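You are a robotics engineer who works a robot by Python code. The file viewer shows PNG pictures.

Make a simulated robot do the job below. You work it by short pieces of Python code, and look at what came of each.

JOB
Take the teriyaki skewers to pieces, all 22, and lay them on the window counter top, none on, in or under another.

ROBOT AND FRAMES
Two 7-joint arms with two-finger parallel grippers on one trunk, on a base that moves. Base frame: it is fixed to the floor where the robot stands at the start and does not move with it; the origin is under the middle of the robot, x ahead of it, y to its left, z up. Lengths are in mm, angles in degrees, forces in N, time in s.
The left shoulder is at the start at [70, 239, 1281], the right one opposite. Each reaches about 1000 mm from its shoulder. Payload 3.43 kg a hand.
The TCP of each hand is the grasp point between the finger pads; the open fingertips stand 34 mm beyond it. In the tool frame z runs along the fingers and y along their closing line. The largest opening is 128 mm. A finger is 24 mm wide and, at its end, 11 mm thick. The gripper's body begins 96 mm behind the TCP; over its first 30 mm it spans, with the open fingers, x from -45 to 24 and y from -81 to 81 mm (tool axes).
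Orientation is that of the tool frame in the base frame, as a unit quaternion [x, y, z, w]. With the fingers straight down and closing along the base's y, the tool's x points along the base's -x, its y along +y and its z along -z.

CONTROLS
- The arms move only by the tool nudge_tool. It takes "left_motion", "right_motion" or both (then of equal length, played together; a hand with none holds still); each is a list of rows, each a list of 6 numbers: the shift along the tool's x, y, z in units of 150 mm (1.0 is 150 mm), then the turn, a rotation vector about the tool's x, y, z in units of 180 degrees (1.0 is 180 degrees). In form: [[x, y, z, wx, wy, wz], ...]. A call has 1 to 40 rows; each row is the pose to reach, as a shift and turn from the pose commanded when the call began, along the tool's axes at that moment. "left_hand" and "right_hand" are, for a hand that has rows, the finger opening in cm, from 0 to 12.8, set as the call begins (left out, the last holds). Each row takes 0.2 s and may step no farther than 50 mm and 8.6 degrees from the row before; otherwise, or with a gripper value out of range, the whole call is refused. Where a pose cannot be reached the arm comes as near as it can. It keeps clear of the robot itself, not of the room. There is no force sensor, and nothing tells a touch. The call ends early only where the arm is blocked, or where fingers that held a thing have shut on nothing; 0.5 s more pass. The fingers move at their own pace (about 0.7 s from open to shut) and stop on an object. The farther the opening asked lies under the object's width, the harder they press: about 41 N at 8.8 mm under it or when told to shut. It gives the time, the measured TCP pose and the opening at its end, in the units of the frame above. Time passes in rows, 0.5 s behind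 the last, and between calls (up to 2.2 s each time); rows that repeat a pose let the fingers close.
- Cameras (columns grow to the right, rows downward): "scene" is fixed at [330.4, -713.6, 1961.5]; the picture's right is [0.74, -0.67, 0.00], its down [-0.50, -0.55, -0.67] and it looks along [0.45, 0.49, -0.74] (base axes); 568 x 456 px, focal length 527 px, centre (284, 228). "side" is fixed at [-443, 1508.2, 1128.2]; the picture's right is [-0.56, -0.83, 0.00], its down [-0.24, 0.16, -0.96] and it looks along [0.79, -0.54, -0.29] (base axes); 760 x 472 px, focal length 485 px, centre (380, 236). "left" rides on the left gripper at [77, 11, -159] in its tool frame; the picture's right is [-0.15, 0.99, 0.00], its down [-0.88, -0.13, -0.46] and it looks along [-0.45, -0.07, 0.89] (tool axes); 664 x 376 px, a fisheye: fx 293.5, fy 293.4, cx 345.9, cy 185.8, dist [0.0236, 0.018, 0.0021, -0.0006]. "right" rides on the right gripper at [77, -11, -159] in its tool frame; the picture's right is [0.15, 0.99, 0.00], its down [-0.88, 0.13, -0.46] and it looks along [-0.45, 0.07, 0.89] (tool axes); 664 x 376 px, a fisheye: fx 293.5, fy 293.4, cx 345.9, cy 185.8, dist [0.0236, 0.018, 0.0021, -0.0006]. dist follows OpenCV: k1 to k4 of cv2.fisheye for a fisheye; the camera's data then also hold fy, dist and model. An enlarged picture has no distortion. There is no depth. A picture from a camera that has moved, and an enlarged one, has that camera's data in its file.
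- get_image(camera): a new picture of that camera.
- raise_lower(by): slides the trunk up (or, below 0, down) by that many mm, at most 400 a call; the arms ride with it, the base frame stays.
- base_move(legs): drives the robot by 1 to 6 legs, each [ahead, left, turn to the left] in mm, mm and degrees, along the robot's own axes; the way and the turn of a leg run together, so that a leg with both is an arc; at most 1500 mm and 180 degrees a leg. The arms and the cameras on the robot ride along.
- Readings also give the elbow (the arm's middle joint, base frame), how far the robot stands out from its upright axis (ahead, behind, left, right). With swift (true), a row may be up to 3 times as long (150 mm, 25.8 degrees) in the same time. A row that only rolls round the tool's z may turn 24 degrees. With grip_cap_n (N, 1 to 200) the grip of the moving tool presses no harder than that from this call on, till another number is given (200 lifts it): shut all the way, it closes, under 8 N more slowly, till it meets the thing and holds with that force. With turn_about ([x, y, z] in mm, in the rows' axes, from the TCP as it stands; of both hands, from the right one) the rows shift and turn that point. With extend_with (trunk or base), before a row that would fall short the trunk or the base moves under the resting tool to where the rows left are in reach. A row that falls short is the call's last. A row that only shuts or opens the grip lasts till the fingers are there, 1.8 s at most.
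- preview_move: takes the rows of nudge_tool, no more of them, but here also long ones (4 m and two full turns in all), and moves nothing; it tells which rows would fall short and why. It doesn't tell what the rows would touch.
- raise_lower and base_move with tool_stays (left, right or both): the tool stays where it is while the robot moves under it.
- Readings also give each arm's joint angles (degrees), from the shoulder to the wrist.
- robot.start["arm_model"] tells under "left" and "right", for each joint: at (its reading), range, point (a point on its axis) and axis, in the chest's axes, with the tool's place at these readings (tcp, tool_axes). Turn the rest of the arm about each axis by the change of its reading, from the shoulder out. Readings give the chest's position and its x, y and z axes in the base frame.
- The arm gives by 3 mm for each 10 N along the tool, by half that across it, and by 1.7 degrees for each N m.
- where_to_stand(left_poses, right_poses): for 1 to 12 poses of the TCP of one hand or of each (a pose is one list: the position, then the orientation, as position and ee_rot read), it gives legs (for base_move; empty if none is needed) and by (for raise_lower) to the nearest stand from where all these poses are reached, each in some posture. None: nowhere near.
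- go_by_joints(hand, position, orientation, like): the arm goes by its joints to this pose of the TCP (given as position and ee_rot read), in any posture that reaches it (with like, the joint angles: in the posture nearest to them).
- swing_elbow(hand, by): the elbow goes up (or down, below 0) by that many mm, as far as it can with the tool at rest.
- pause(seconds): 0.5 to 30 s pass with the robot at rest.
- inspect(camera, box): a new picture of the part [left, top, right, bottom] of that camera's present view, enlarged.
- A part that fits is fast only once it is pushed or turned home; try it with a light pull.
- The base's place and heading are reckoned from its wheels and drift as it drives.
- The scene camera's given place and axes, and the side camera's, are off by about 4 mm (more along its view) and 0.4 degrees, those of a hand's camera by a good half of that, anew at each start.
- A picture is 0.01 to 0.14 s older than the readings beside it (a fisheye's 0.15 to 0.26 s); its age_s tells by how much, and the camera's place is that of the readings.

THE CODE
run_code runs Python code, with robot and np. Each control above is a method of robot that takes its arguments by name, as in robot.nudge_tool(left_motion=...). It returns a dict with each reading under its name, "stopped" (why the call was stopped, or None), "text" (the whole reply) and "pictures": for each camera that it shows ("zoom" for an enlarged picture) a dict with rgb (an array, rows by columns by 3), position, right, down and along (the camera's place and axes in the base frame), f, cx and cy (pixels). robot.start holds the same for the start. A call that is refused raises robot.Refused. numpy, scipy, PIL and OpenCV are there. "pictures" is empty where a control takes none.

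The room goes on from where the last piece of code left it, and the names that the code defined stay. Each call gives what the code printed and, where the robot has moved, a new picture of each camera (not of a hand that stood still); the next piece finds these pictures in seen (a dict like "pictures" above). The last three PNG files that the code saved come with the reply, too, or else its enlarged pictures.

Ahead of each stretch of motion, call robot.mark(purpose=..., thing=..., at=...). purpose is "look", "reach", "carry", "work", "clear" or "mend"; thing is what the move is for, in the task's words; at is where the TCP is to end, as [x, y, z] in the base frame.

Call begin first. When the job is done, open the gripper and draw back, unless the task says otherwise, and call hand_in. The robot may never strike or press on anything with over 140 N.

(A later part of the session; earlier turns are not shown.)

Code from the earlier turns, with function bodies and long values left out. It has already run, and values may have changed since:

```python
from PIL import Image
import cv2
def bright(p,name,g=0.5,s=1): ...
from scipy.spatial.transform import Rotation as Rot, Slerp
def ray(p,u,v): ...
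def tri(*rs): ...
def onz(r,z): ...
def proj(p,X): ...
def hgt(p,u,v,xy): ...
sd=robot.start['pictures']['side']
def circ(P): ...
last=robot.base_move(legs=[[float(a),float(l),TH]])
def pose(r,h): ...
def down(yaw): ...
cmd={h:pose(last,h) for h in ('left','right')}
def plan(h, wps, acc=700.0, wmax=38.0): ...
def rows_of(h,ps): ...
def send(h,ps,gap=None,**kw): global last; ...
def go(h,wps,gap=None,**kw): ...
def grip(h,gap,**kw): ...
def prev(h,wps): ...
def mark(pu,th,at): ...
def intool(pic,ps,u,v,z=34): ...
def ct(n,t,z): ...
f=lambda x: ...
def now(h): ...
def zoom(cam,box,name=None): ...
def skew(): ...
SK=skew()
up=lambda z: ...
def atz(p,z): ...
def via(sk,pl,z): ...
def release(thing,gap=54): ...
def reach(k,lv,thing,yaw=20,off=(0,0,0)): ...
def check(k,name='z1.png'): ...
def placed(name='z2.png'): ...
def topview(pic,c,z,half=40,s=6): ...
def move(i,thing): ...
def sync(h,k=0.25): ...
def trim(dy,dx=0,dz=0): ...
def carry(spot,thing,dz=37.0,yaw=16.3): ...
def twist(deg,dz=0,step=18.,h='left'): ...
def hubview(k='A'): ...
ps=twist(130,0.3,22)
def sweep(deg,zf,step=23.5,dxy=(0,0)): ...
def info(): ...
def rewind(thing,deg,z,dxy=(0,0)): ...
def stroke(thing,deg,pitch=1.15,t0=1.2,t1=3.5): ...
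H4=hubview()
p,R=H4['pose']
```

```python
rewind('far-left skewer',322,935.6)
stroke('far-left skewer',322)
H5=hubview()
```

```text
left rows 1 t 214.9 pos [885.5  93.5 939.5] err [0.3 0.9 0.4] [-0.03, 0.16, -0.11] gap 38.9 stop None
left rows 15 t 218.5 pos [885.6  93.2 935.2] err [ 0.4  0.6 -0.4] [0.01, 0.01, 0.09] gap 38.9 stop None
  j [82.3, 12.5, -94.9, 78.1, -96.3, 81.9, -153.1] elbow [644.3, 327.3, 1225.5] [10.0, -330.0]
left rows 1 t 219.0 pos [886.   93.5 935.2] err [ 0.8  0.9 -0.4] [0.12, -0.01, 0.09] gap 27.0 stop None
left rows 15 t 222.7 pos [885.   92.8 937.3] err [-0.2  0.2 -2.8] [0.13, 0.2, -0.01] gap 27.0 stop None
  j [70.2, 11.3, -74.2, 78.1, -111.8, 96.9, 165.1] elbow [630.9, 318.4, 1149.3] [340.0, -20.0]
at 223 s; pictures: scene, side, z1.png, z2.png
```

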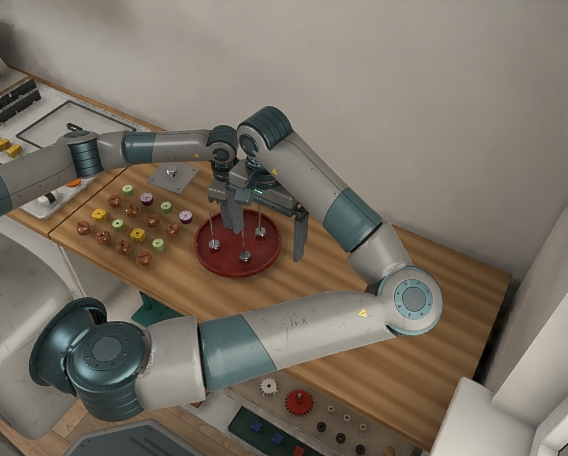

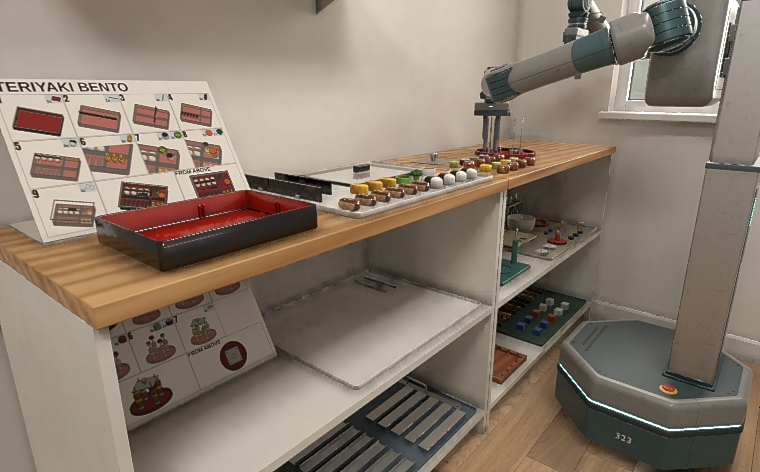

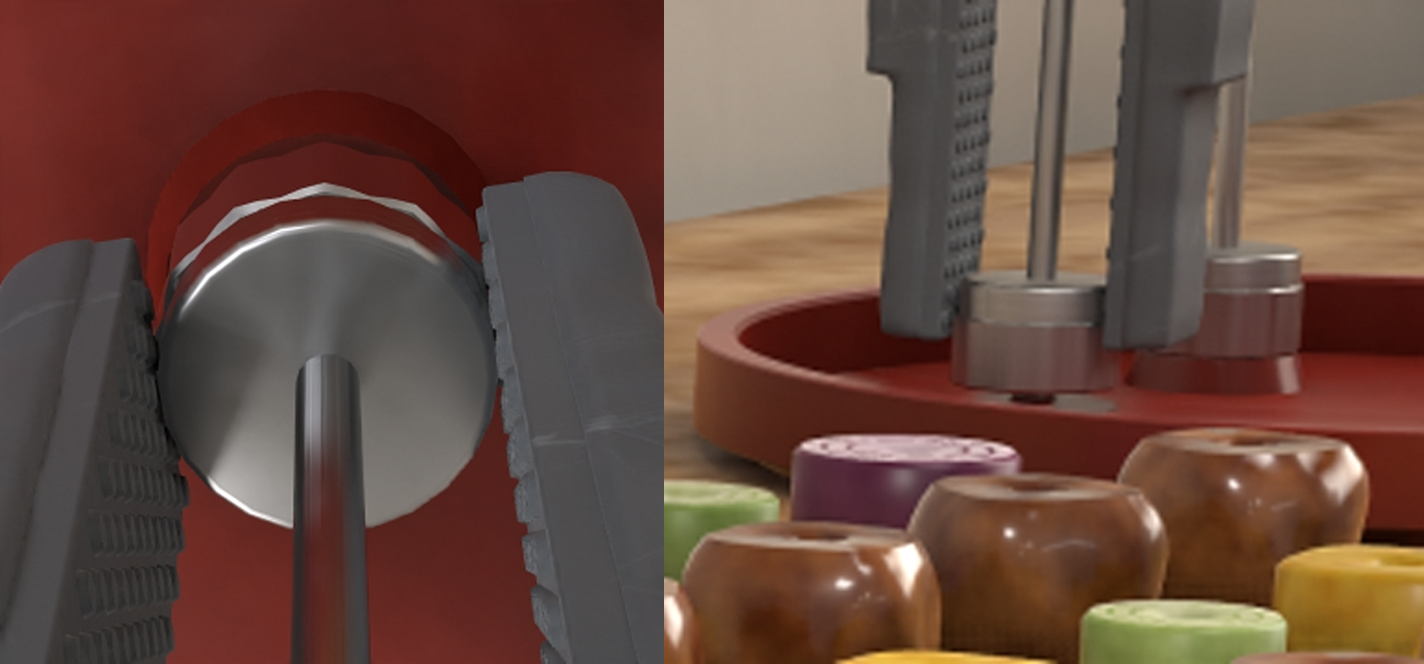

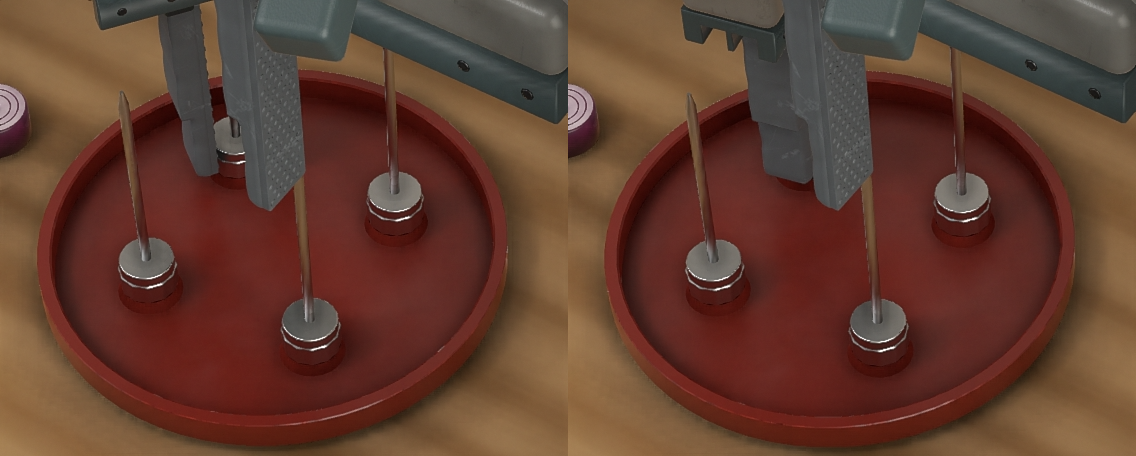

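```python
rewind('far-left skewer',322,937.0)
stroke('far-left skewer',322,pitch=1.25)
H5=hubview()
```

```text
left rows 1 t 223.4 pos [886.4  92.9 941.3] err [1.2 0.3 1.2] [-0.1, -0.19, -0.11] gap 38.9 stop None
left rows 15 t 227.1 pos [886.2  94.1 935.9] err [ 1.   1.5 -1.1] [0.01, 0.01, -0.02] gap 38.9 stop None
  j [82.3, 12.6, -94.8, 77.9, -96.1, 81.9, -153.6] elbow [642.9, 331.4, 1224.4] [10.0, -330.0]
left rows 1 t 228.2 pos [886.2  93.8 936.2] err [ 1.   1.2 -0.8] [0.03, 0.12, -0.02] gap 26.5 stop None
left rows 15 t 231.9 pos [886.   92.1 937.9] err [ 0.8 -0.5 -3.7] [-0.24, 0.02, 0.15] gap 26.5 stop None
  j [70.5, 11.6, -74.5, 78.3, -111.2, 96.2, 165.3] elbow [628.0, 318.3, 1149.4] [340.0, -20.0]
at 232 s; pictures: scene, side, z1.png, z2.png
```

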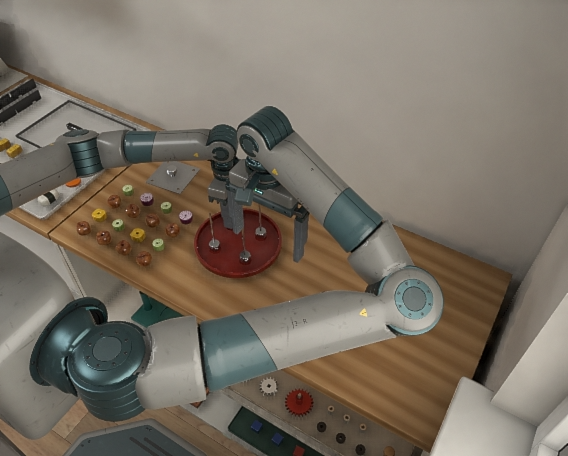

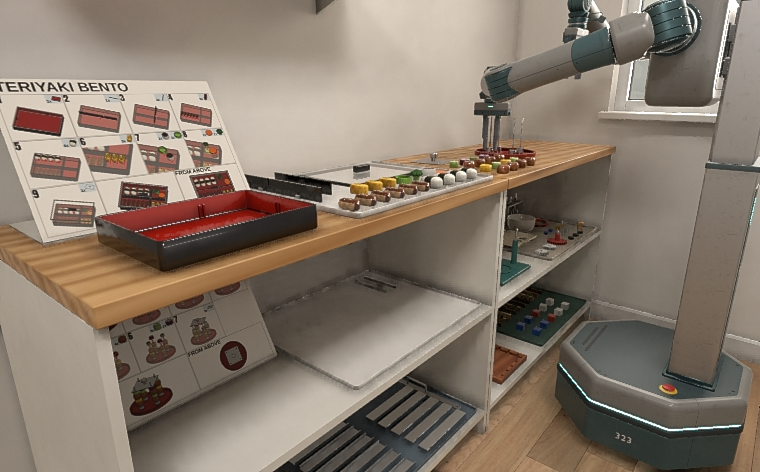

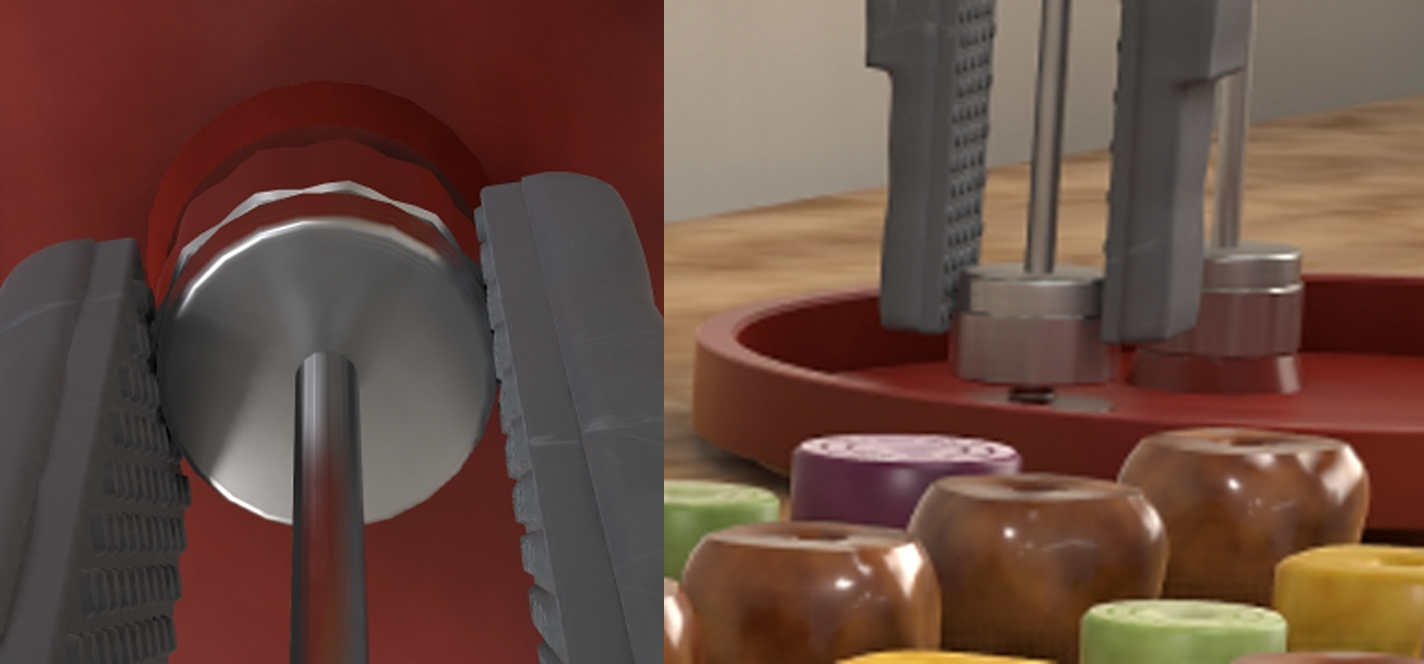

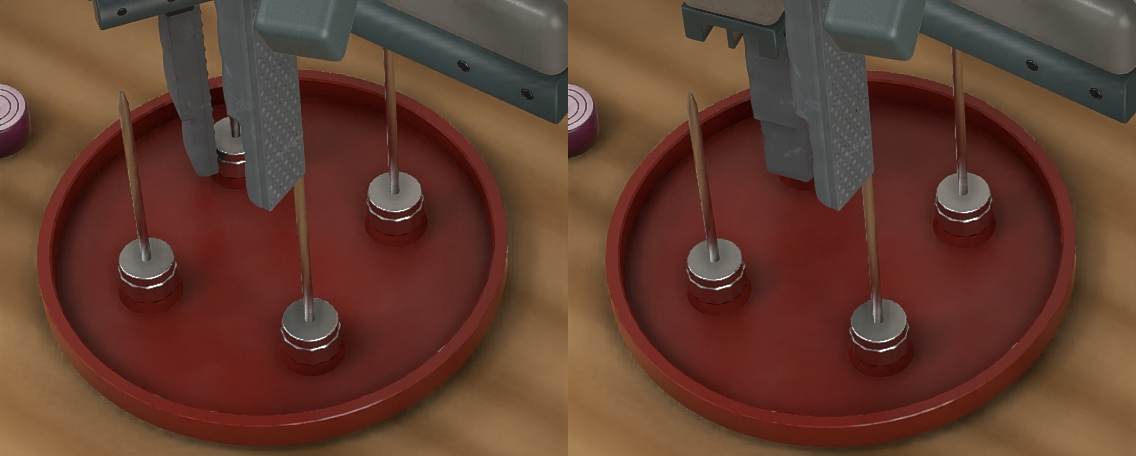

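```python
rewind('far-left skewer',322,938.1)
stroke('far-left skewer',322,pitch=1.25)
H5=hubview()
```

```text
left rows 1 t 233.6 pos [884.6  92.5 941.3] err [-0.6 -0.1 -0.3] [-0.24, 0.02, 0.15] gap 39.7 stop None
left rows 15 t 237.3 pos [886.2  92.8 938.7] err [1.  0.2 0.6] [-0.08, 0.15, -0.02] gap 39.7 stop None
  j [82.5, 12.5, -94.8, 77.7, -95.9, 82.1, -153.7] elbow [644.5, 330.5, 1228.9] [10.0, -330.0]
left rows 1 t 237.8 pos [886.2  92.9 938.7] err [1.  0.3 0.6] [-0.06, 0.26, -0.02] gap 27.0 stop None
left rows 15 t 241.4 pos [886.2  92.7 944.3] err [1.  0.1 1.6] [-0.03, 0.16, -0.11] gap 27.0 stop None
  j [70.9, 11.4, -74.6, 77.9, -110.8, 96.7, 165.1] elbow [630.5, 318.3, 1151.5] [340.0, -20.0]
at 241 s; pictures: scene, left, side, z1.png, z2.png
```

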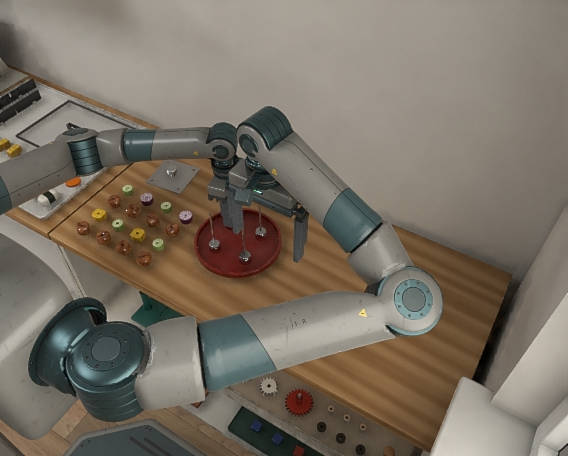

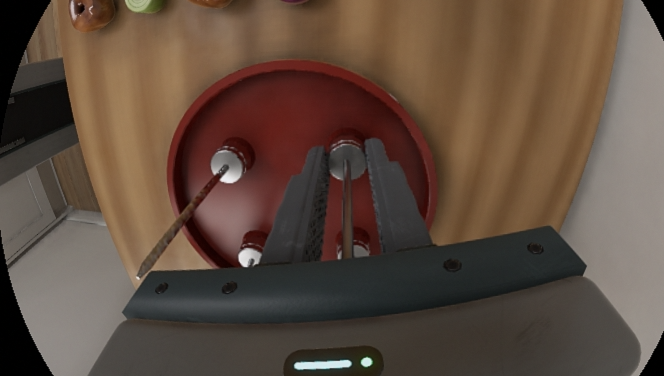

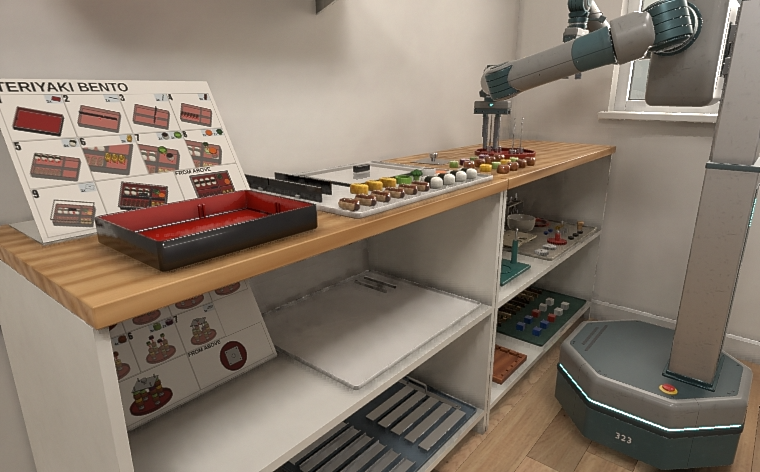

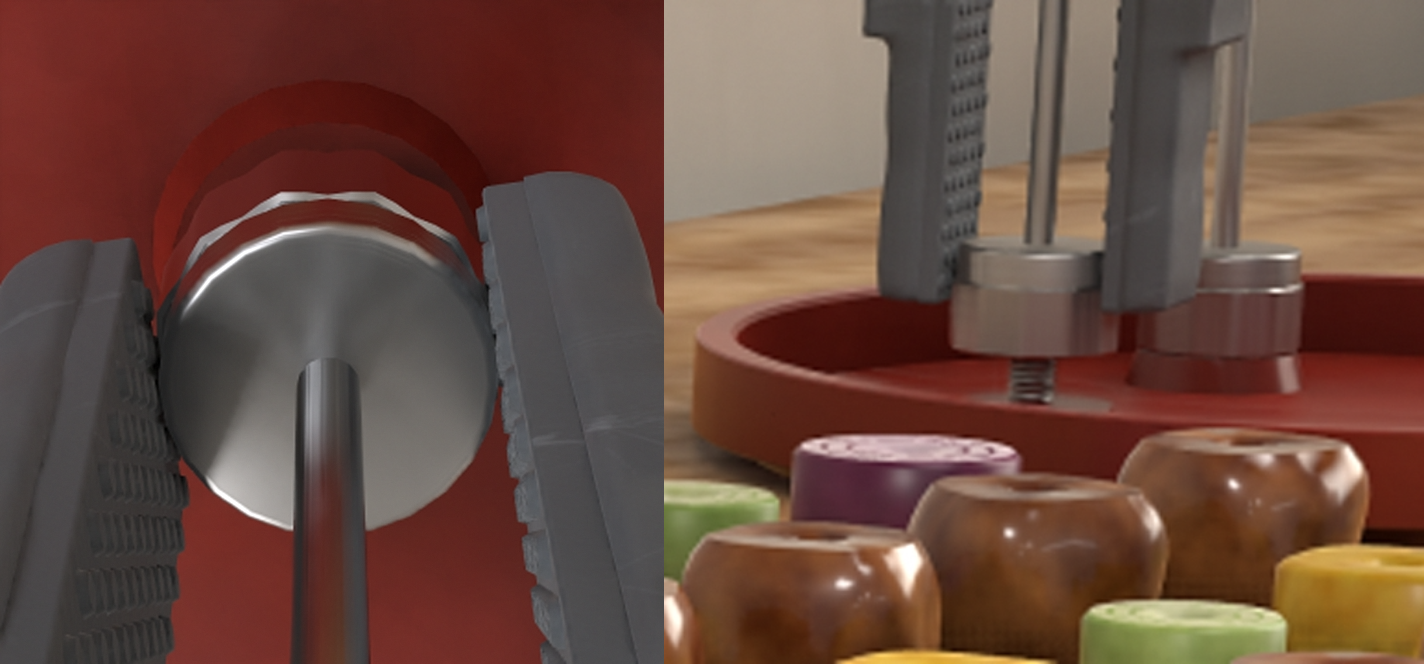

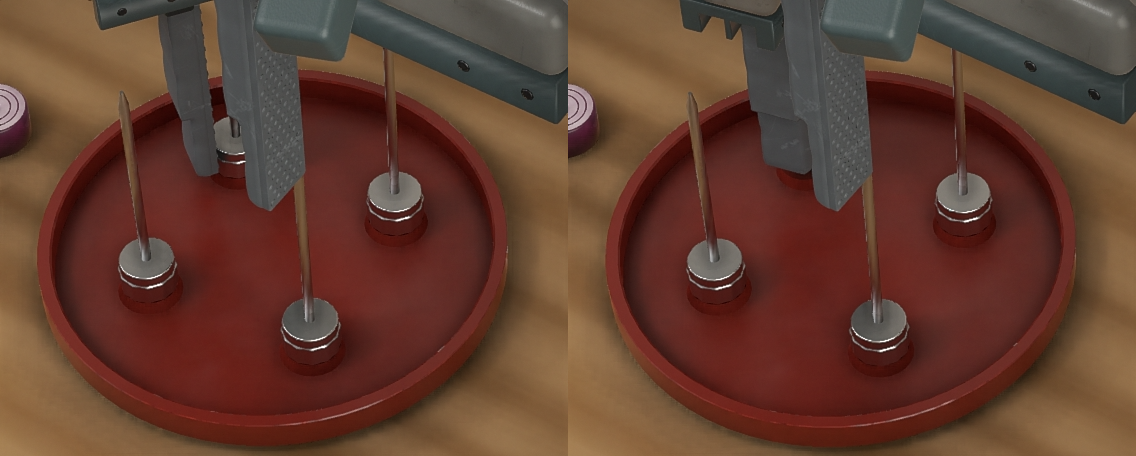

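```python
SS=[ct(135,t,0) for t in (218,173,128,83)]
for s_ in (SS[0],SS[3]):prev('left',[(atz(s_,922),down(286.3),200,0),(atz(s_,1092),None,200,0)])
def stand(i,thing,z=922.0,vias=()):
    p,R=cmd['left'];pl=atz(SS[i],z)
    mark('carry',thing,pl)
    go('left',[(atz(p,975),None,55,12)]+[(atz(v,975),None,120,30) for v in vias]+[(atz(pl,968),down(286.3),120,22),(pl+up(8),None,80,0),(pl,None,25,0)])
    Hn=zoom('left',[255,70,445,270])
    u,v=proj(sd,atz(pl,900)+[0,8,-4])[0];S=zoom('side',[int(u-22),int(v-24),int(u+22),int(v+12)])
    Image.fromarray(np.hstack([Hn['rgb'],cv2.resize(S['rgb'][:,110:650],(760,664))])).save('z1.png')
stand(0,'far-left skewer')
Cb=zoom('scene',[190,195,290,280],'z2.png');Sb=zoom('side',[472,110,542,165],'z3.png')
```

```text
every row is in reach
every row is in reach
left rows 15 t 244.9 pos [926.9 281.2 922.9] err [-0.9  1.1  0.9] [0.23, 0.11, 0.12] gap 27.0 stop None
at 245 s; pictures: scene, left, side, z1.png, z2.png, z3.png
```

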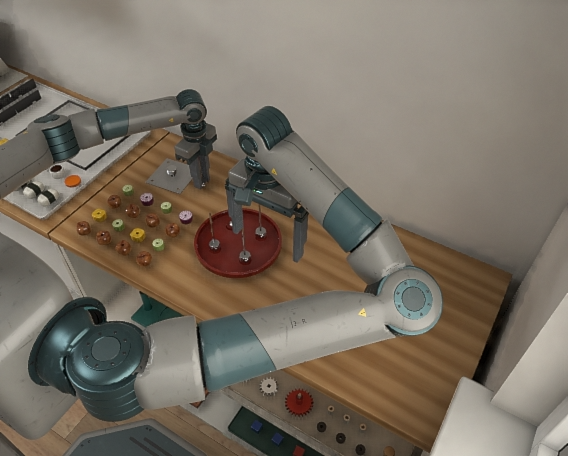

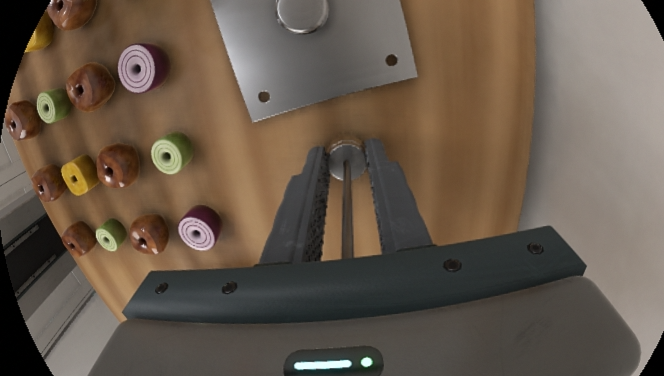

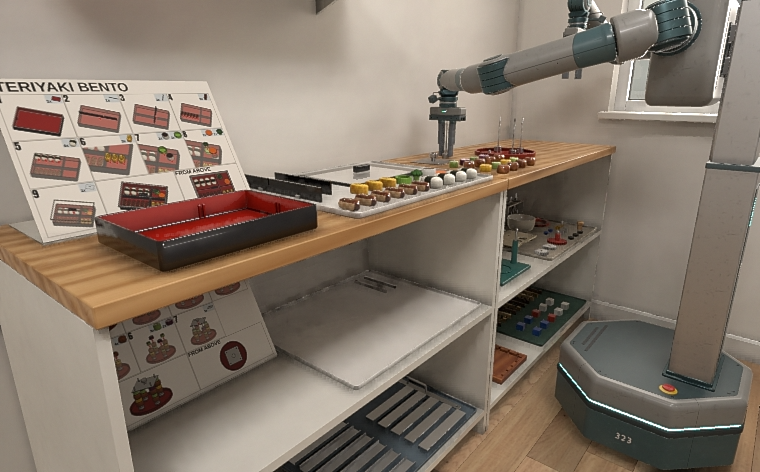

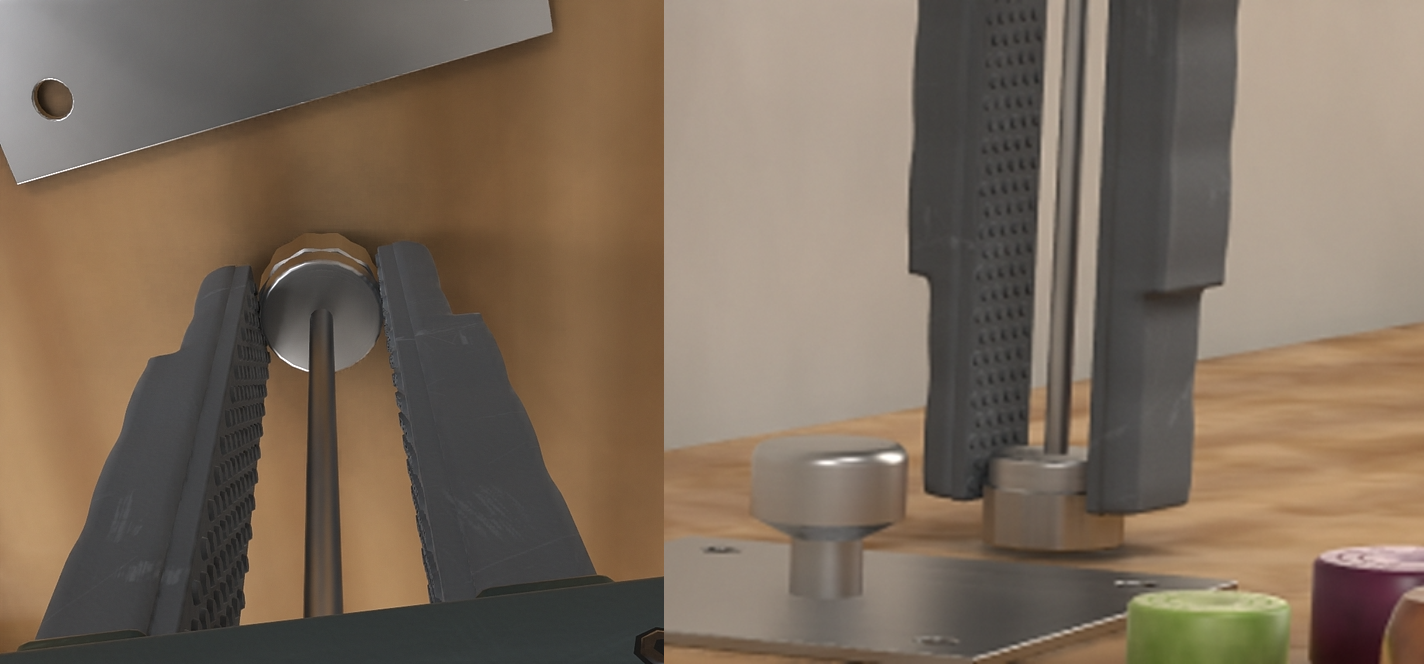

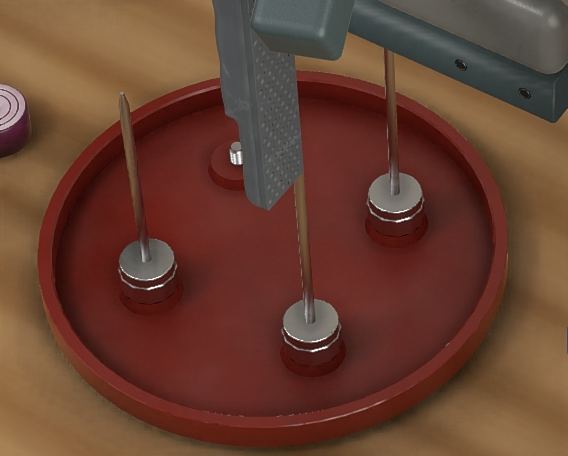

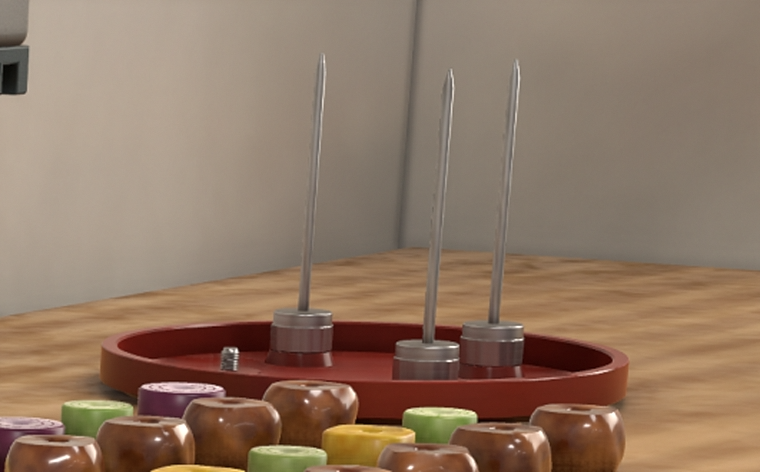

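```python
for k in 'BCD':SK[k]=SK[k]+[1.3,1.0,0]
def yaw_of(R):
    x=R.apply([-1,0,0]);return np.degrees(np.arctan2(x[1],x[0]))
def to_hub(k,thing,yaw1,fend=0.9,vup=150,z=935.0):
    p,R=cmd['left'];g=atz(SK[k],z);y0=yaw_of(R)%360
    ps=plan('left',[(atz(p,1098),None,vup,22),(atz(g,1100),None,170,22),(g+up(22),None,130,0),(g,None,45,0)])
    n=len(ps);m=int(round(n*fend));w=np.ones(m);w[0]=w[-1]=0.35;w[1]=w[-2]=0.75;fs=np.r_[np.cumsum(w)/w.sum(),np.ones(n-m)]
    ps=[(q,down(y0+(yaw1-y0)*f)) for (q,_),f in zip(ps,fs)]
    print(n,'max step',np.abs(np.diff(fs)).max()*(y0-yaw1))
    return ps,g
mark('carry','far-left skewer',cmd['left'][0]-up(1.3))
trim(0,0,1.3)
release('far-left skewer',46)
S=zoom('side',[425,115,475,170],'z3.png')
ps,g=to_hub('B','',-26)
print(robot.preview_move(left_motion=rows_of('left',ps))['text'])
```

```text
left rows 1 t 245.4 pos [927.4 281.4 922.6] err [-0.4  1.3  1.9] [0.23, 0.11, 0.12] gap 27.0 stop None
left rows 1 t 246.2 pos [928.  280.1 919.5] err [ 0.2 -0.  -1.2] [0.02, -0.16, 0.12] gap 45.6 stop None
22 max step 17.1593406593407
left hand would fall short: row 12, 13, 14, 15, 16, 17, 18, 19, 20, 21, 22 (row 12: joint 3, 7 at its end (1 is at the shoulder); short by 14.0 mm and 126.0 degrees; another posture of the arm reaches the last pose; with extend_with the robot looks for a place from which the rows are in reach)
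at 246 s; pictures: scene, left, side, z3.png
```

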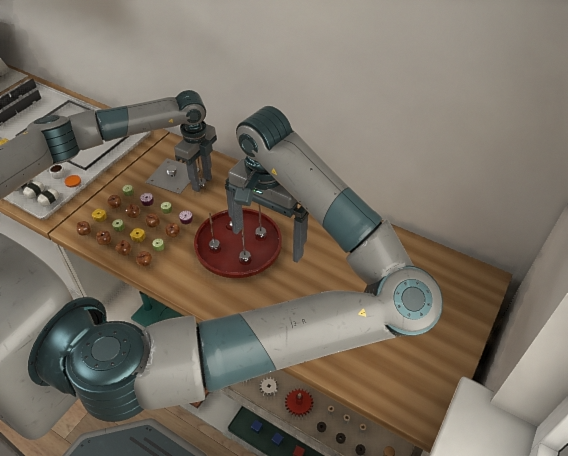

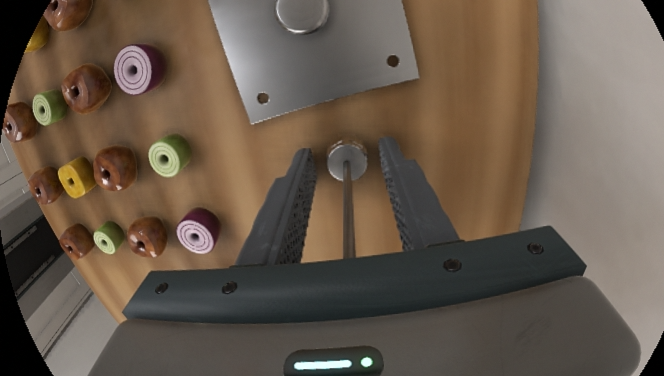

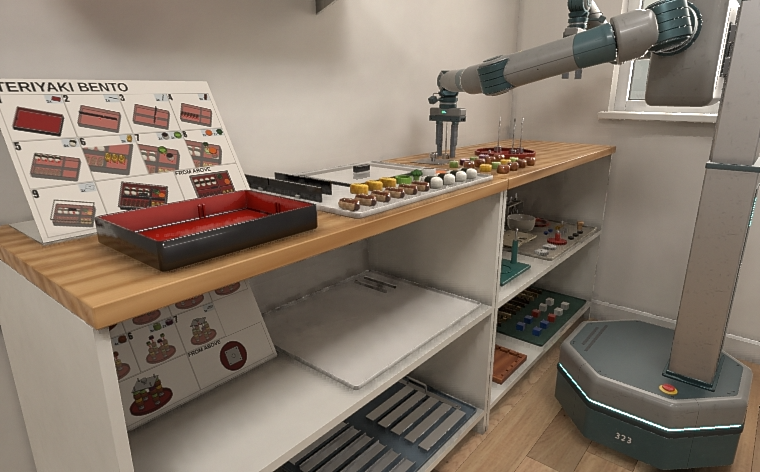

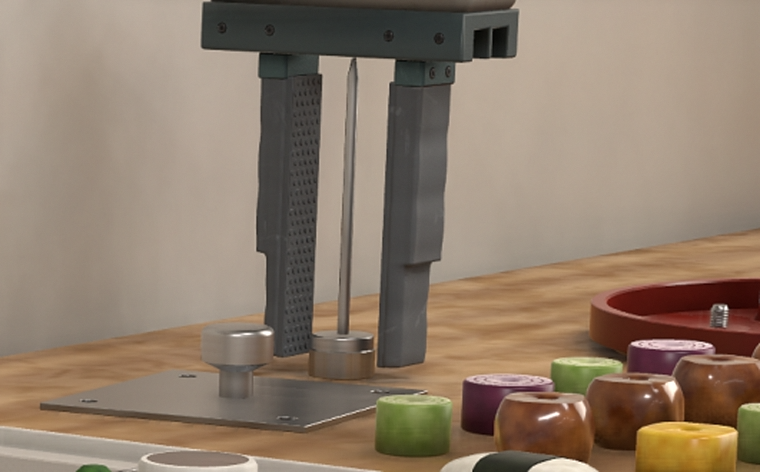

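```python
def rows_of(h,ps):
    p0,R0=cmd[h];out=[];pr=np.zeros(3)
    for p,R in ps:
        r=(R0.inv()*R).as_rotvec();a=np.linalg.norm(r)
        if a>1e-6:
            r2=r*(1-2*np.pi/a)
            if np.linalg.norm(r2-pr)<np.linalg.norm(r-pr):r=r2
        pr=r;out.append(np.r_[R0.inv().apply(p-p0)/150,r/np.pi].tolist())
    return out
t=robot.preview_move(left_motion=rows_of('left',ps))['text'];print(t)
assert t.startswith('every row')
mark('reach','hub of the far-right skewer',g)
send('left',ps,swift=True);info()
H4=hubview('B')
S=zoom('side',[430,100,545,170],'z3.png')
```

```text
every row is in reach
left rows 22 t 251.1 pos [918.4  10.3 935.2] err [-0.   0.3  0.2] [-0.2, 0.16, 0.12] gap 45.6 stop None
  j [79.0, 0.5, -89.1, 64.5, -100.2, 85.8, -157.1] elbow [665.4, 241.9, 1201.5] [10.0, -350.0]
at 251 s; pictures: scene, left, side, z1.png, z2.png, z3.png
```

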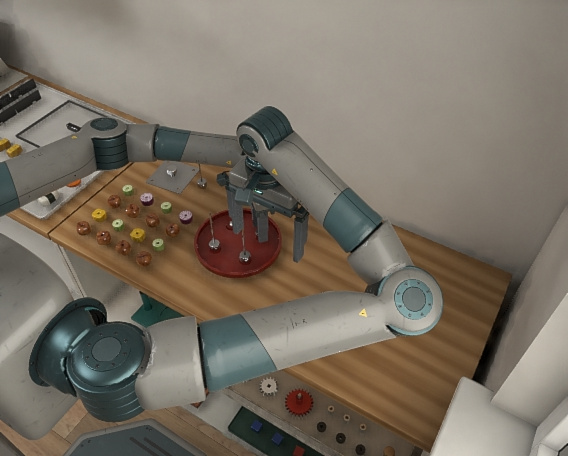

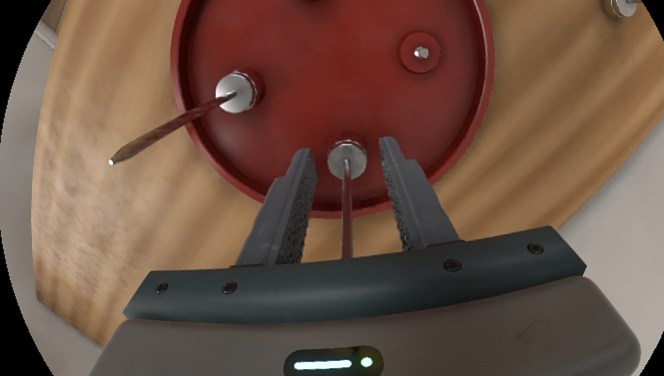

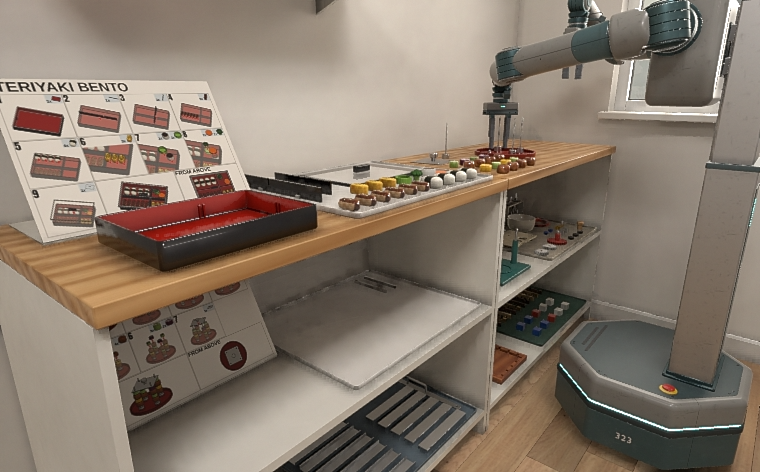

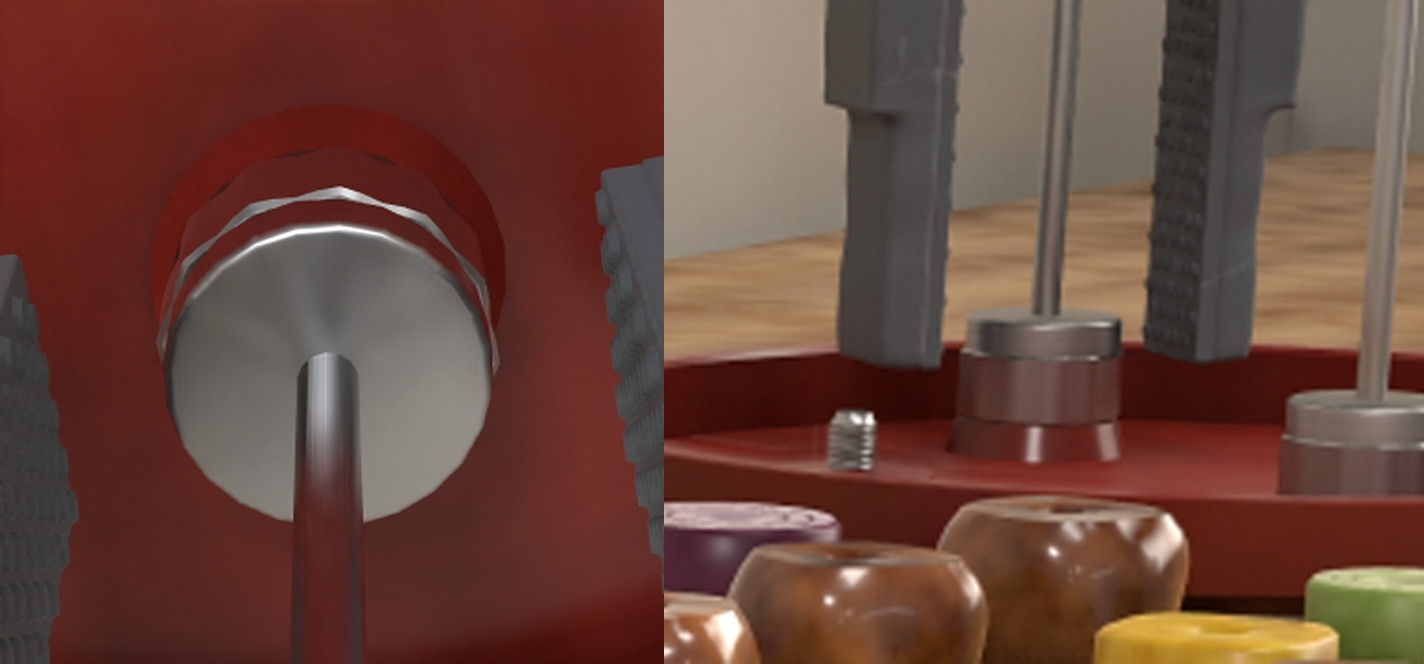

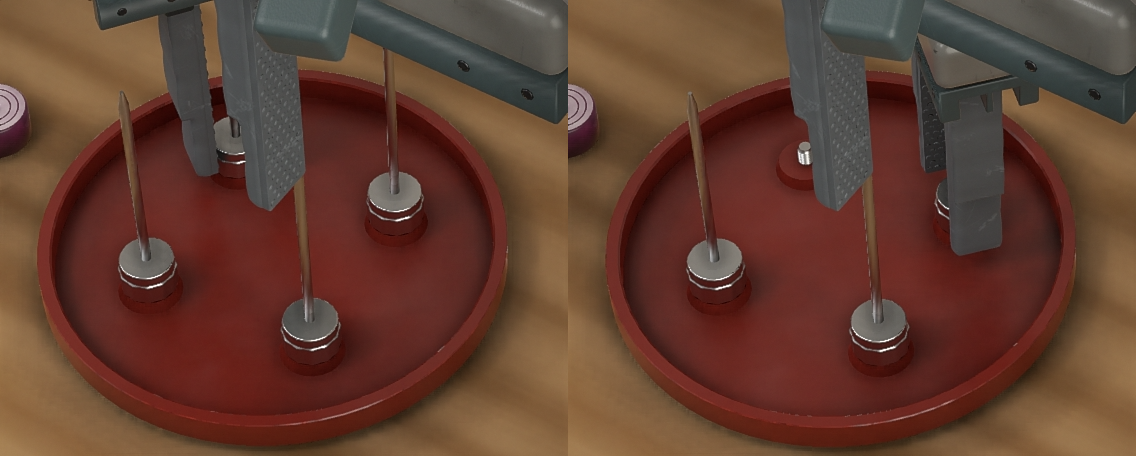

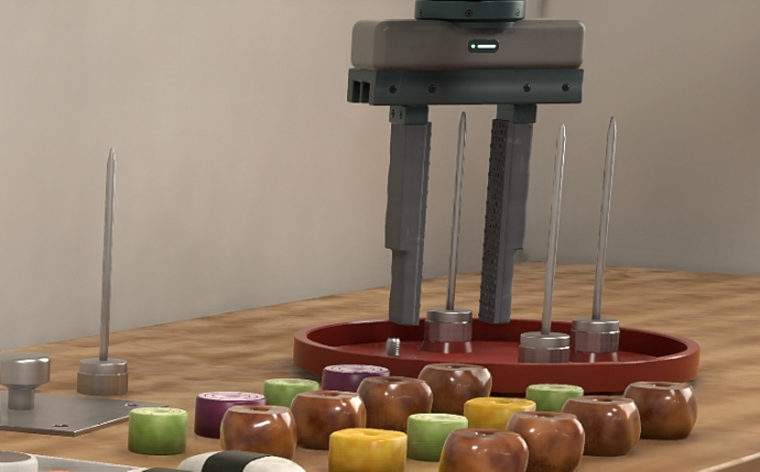

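```python
def sweep(deg,zf,step=23.5,dxy=(0,0),soft=False):
    p,R=cmd['left'];n=int(np.ceil(abs(deg)/step))+1
    w=np.ones(n);w[0]=w[-1]=0.5
    if soft:w=np.r_[0.15,0.3,w]
    fs=np.cumsum(w)/w.sum()
    return [(np.array([p[0]+dxy[0]*f,p[1]+dxy[1]*f,zf(f)]),Rot.from_euler('z',deg*f,degrees=True)*R) for f in fs]
def stroke(thing,deg,pitch=1.25,t0=1.2,t1=3.5,soft=False):
    p=cmd['left'][0];zf=lambda f:p[2]+pitch*deg/360*f+t0*min(1,f*5)+(t1-t0)*max(0,(f-0.8)/0.2)
    mark('work',thing,atz(p,zf(1)))
    grip('left',0);assert 23<last['left_finger_gap']<29
    send('left',sweep(deg,zf,soft=soft));info()
Ca=zoom('scene',[190,195,290,280])
stroke('far-right skewer',300,t0=0,t1=0,soft=True)
H5=hubview('B')
```

```text
left rows 1 t 251.6 pos [918.2  10.  935.2] err [-0.2 -0.   0.2] [-0.09, 0.14, 0.35] gap 26.6 stop None
left rows 16 t 255.5 pos [919.1  10.1 936.6] err [0.7 0.1 0.6] [0.08, -0.08, -0.19] gap 26.5 stop None
  j [66.2, -2.7, -64.0, 64.6, -124.0, 101.5, 136.5] elbow [646.7, 212.7, 1125.6] [310.0, -50.0]
at 255 s; pictures: scene, left, side, z1.png, z2.png
```

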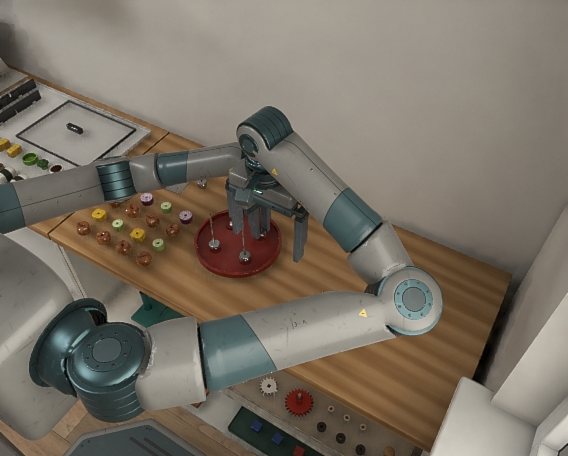

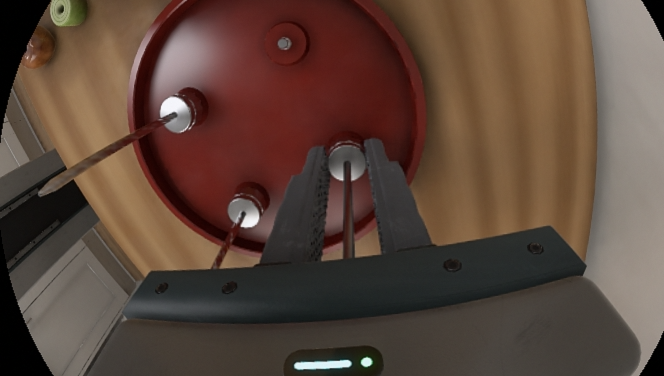

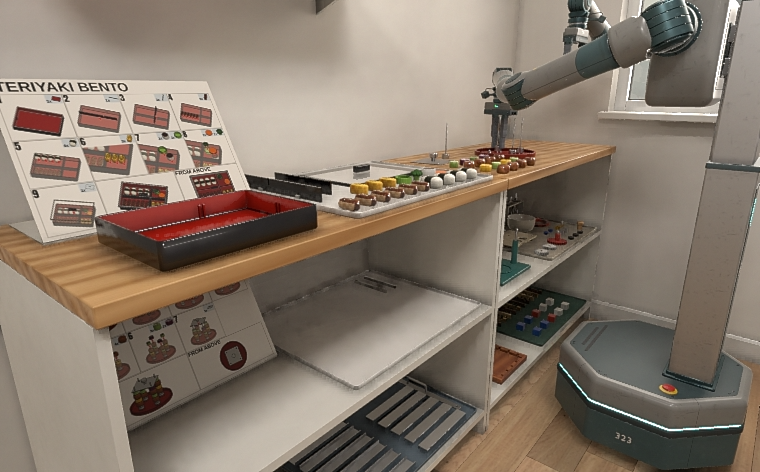

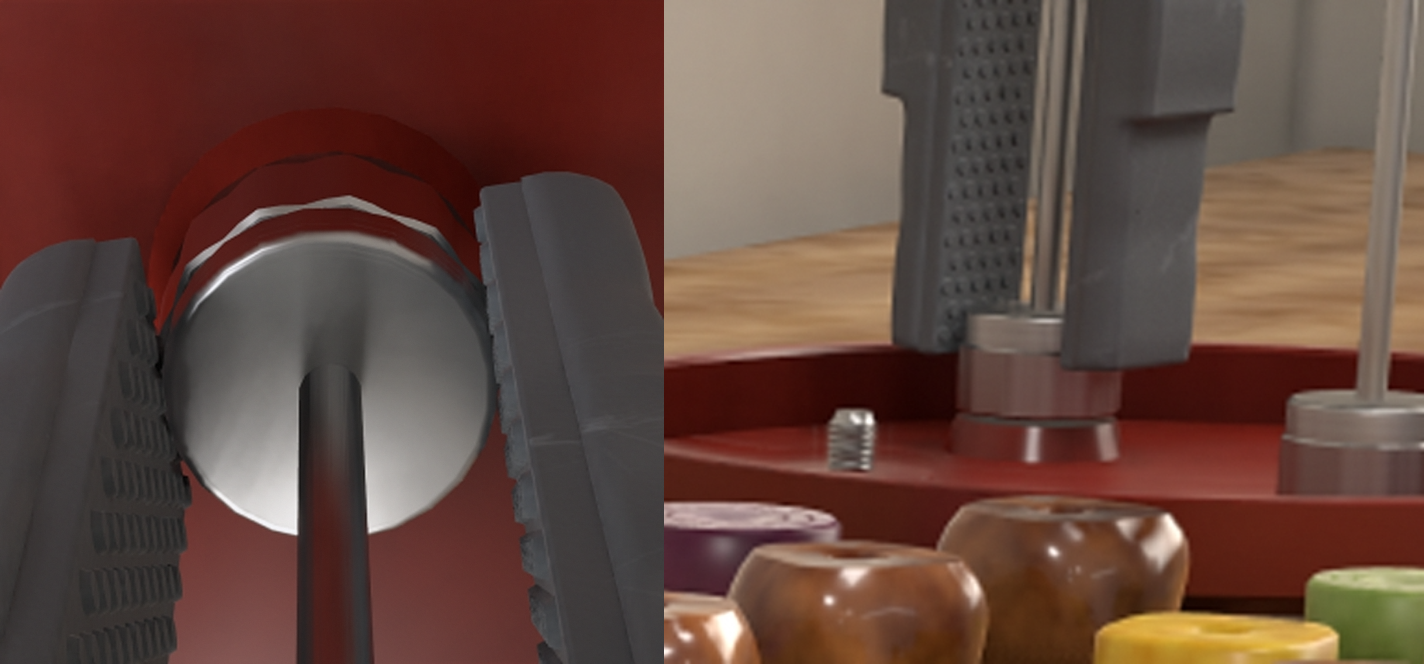

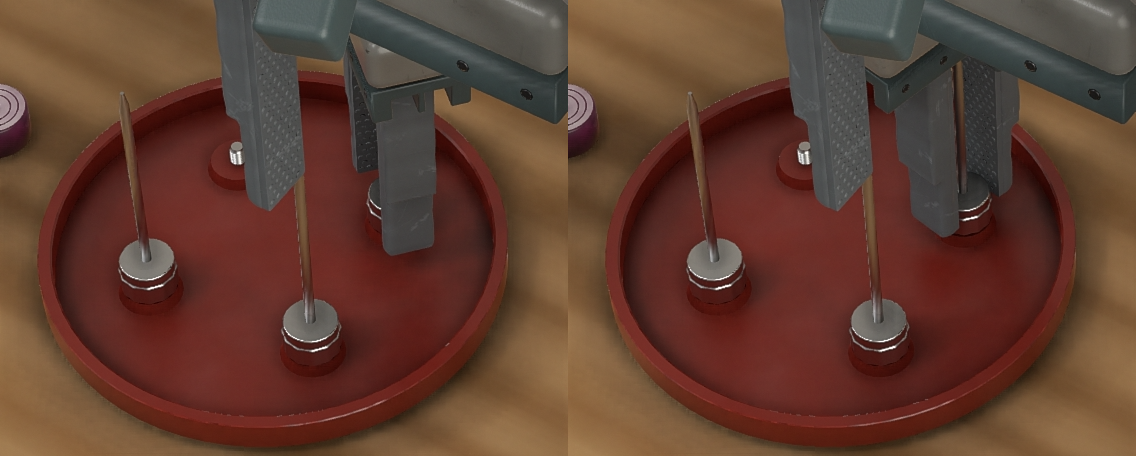

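```python
def mid_strokes(thing,z0=934.3,deg=297,done=300):
    for i in range(3):
        rewind(thing,done if i==0 else deg,z0+1.25*(done+i*deg)/360)
        if i<2: stroke(thing,deg,t0=0,t1=0)
        else: stroke(thing,deg,t0=0.8,t1=3.3)
mid_strokes('far-right skewer')
H5=hubview('B')
```

```text
left rows 1 t 256.0 pos [917.7   9.  936.1] err [-0.7 -1.   0.1] [0.08, 0.08, -0.03] gap 39.5 stop None
left rows 14 t 259.5 pos [918.8  10.1 935.6] err [0.4 0.1 0.3] [-0.09, 0.14, 0.12] gap 39.5 stop None
  j [79.3, 0.3, -89.6, 64.2, -99.8, 85.5, -157.3] elbow [667.1, 241.3, 1204.5] [10.0, -350.0]
left rows 1 t 260.0 pos [918.7  10.5 935.6] err [0.3 0.5 0.3] [-0.2, 0.16, -0.02] gap 26.4 stop None
left rows 14 t 263.8 pos [921.   10.5 936.2] err [ 2.6  0.5 -0.2] [-0.0, 0.16, 0.3] gap 26.4 stop None
  j [66.6, -2.6, -64.9, 64.4, -123.1, 101.0, 134.1] elbow [648.0, 214.8, 1127.5] [310.0, -60.0]
left rows 1 t 264.3 pos [919.   10.6 936.1] err [ 0.6  0.6 -0.3] [0.16, 0.16, -0.03] gap 39.3 stop None
left rows 14 t 267.8 pos [919.2   9.2 936.9] err [ 0.8 -0.8  0.5] [-0.2, 0.16, 0.12] gap 39.3 stop None
  j [79.7, 0.3, -90.1, 64.3, -99.3, 85.3, -157.0] elbow [671.1, 242.4, 1210.7] [10.0, -350.0]
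left rows 1 t 268.3 pos [919.3   9.4 936.9] err [ 0.9 -0.6  0.5] [-0.09, 0.14, 0.12] gap 26.5 stop None
left rows 14 t 271.8 pos [918.4   9.9 938.2] err [-0.  -0.1  0.8] [0.16, 0.0, -0.03] gap 26.5 stop None
  j [67.3, -2.4, -66.1, 64.4, -121.9, 100.5, 134.3] elbow [650.8, 218.6, 1131.9] [310.0, -60.0]
left rows 1 t 272.3 pos [917.8  11.1 936.4] err [-0.6  1.1 -1. ] [0.16, 0.16, 0.13] gap 39.5 stop None
left rows 14 t 275.8 pos [918.1  11.2 936.9] err [-0.3  1.2 -0.5] [-0.2, 0.16, -0.02] gap 39.5 stop None
  j [79.8, 0.4, -90.0, 64.5, -99.3, 85.3, -157.2] elbow [668.4, 241.0, 1210.1] [10.0, -350.0]
left rows 1 t 276.3 pos [918.2  11.2 936.8] err [-0.2  1.2 -0.6] [-0.22, 0.05, -0.02] gap 26.5 stop None
left rows 14 t 279.8 pos [920.1  11.6 938.2] err [ 1.7  1.6 -3.5] [0.08, 0.08, -0.19] gap 26.5 stop None
  j [67.7, -2.1, -66.7, 64.7, -121.0, 100.2, 134.5] elbow [652.8, 220.9, 1135.8] [310.0, -50.0]
at 280 s; pictures: scene, left, side, z1.png, z2.png
```

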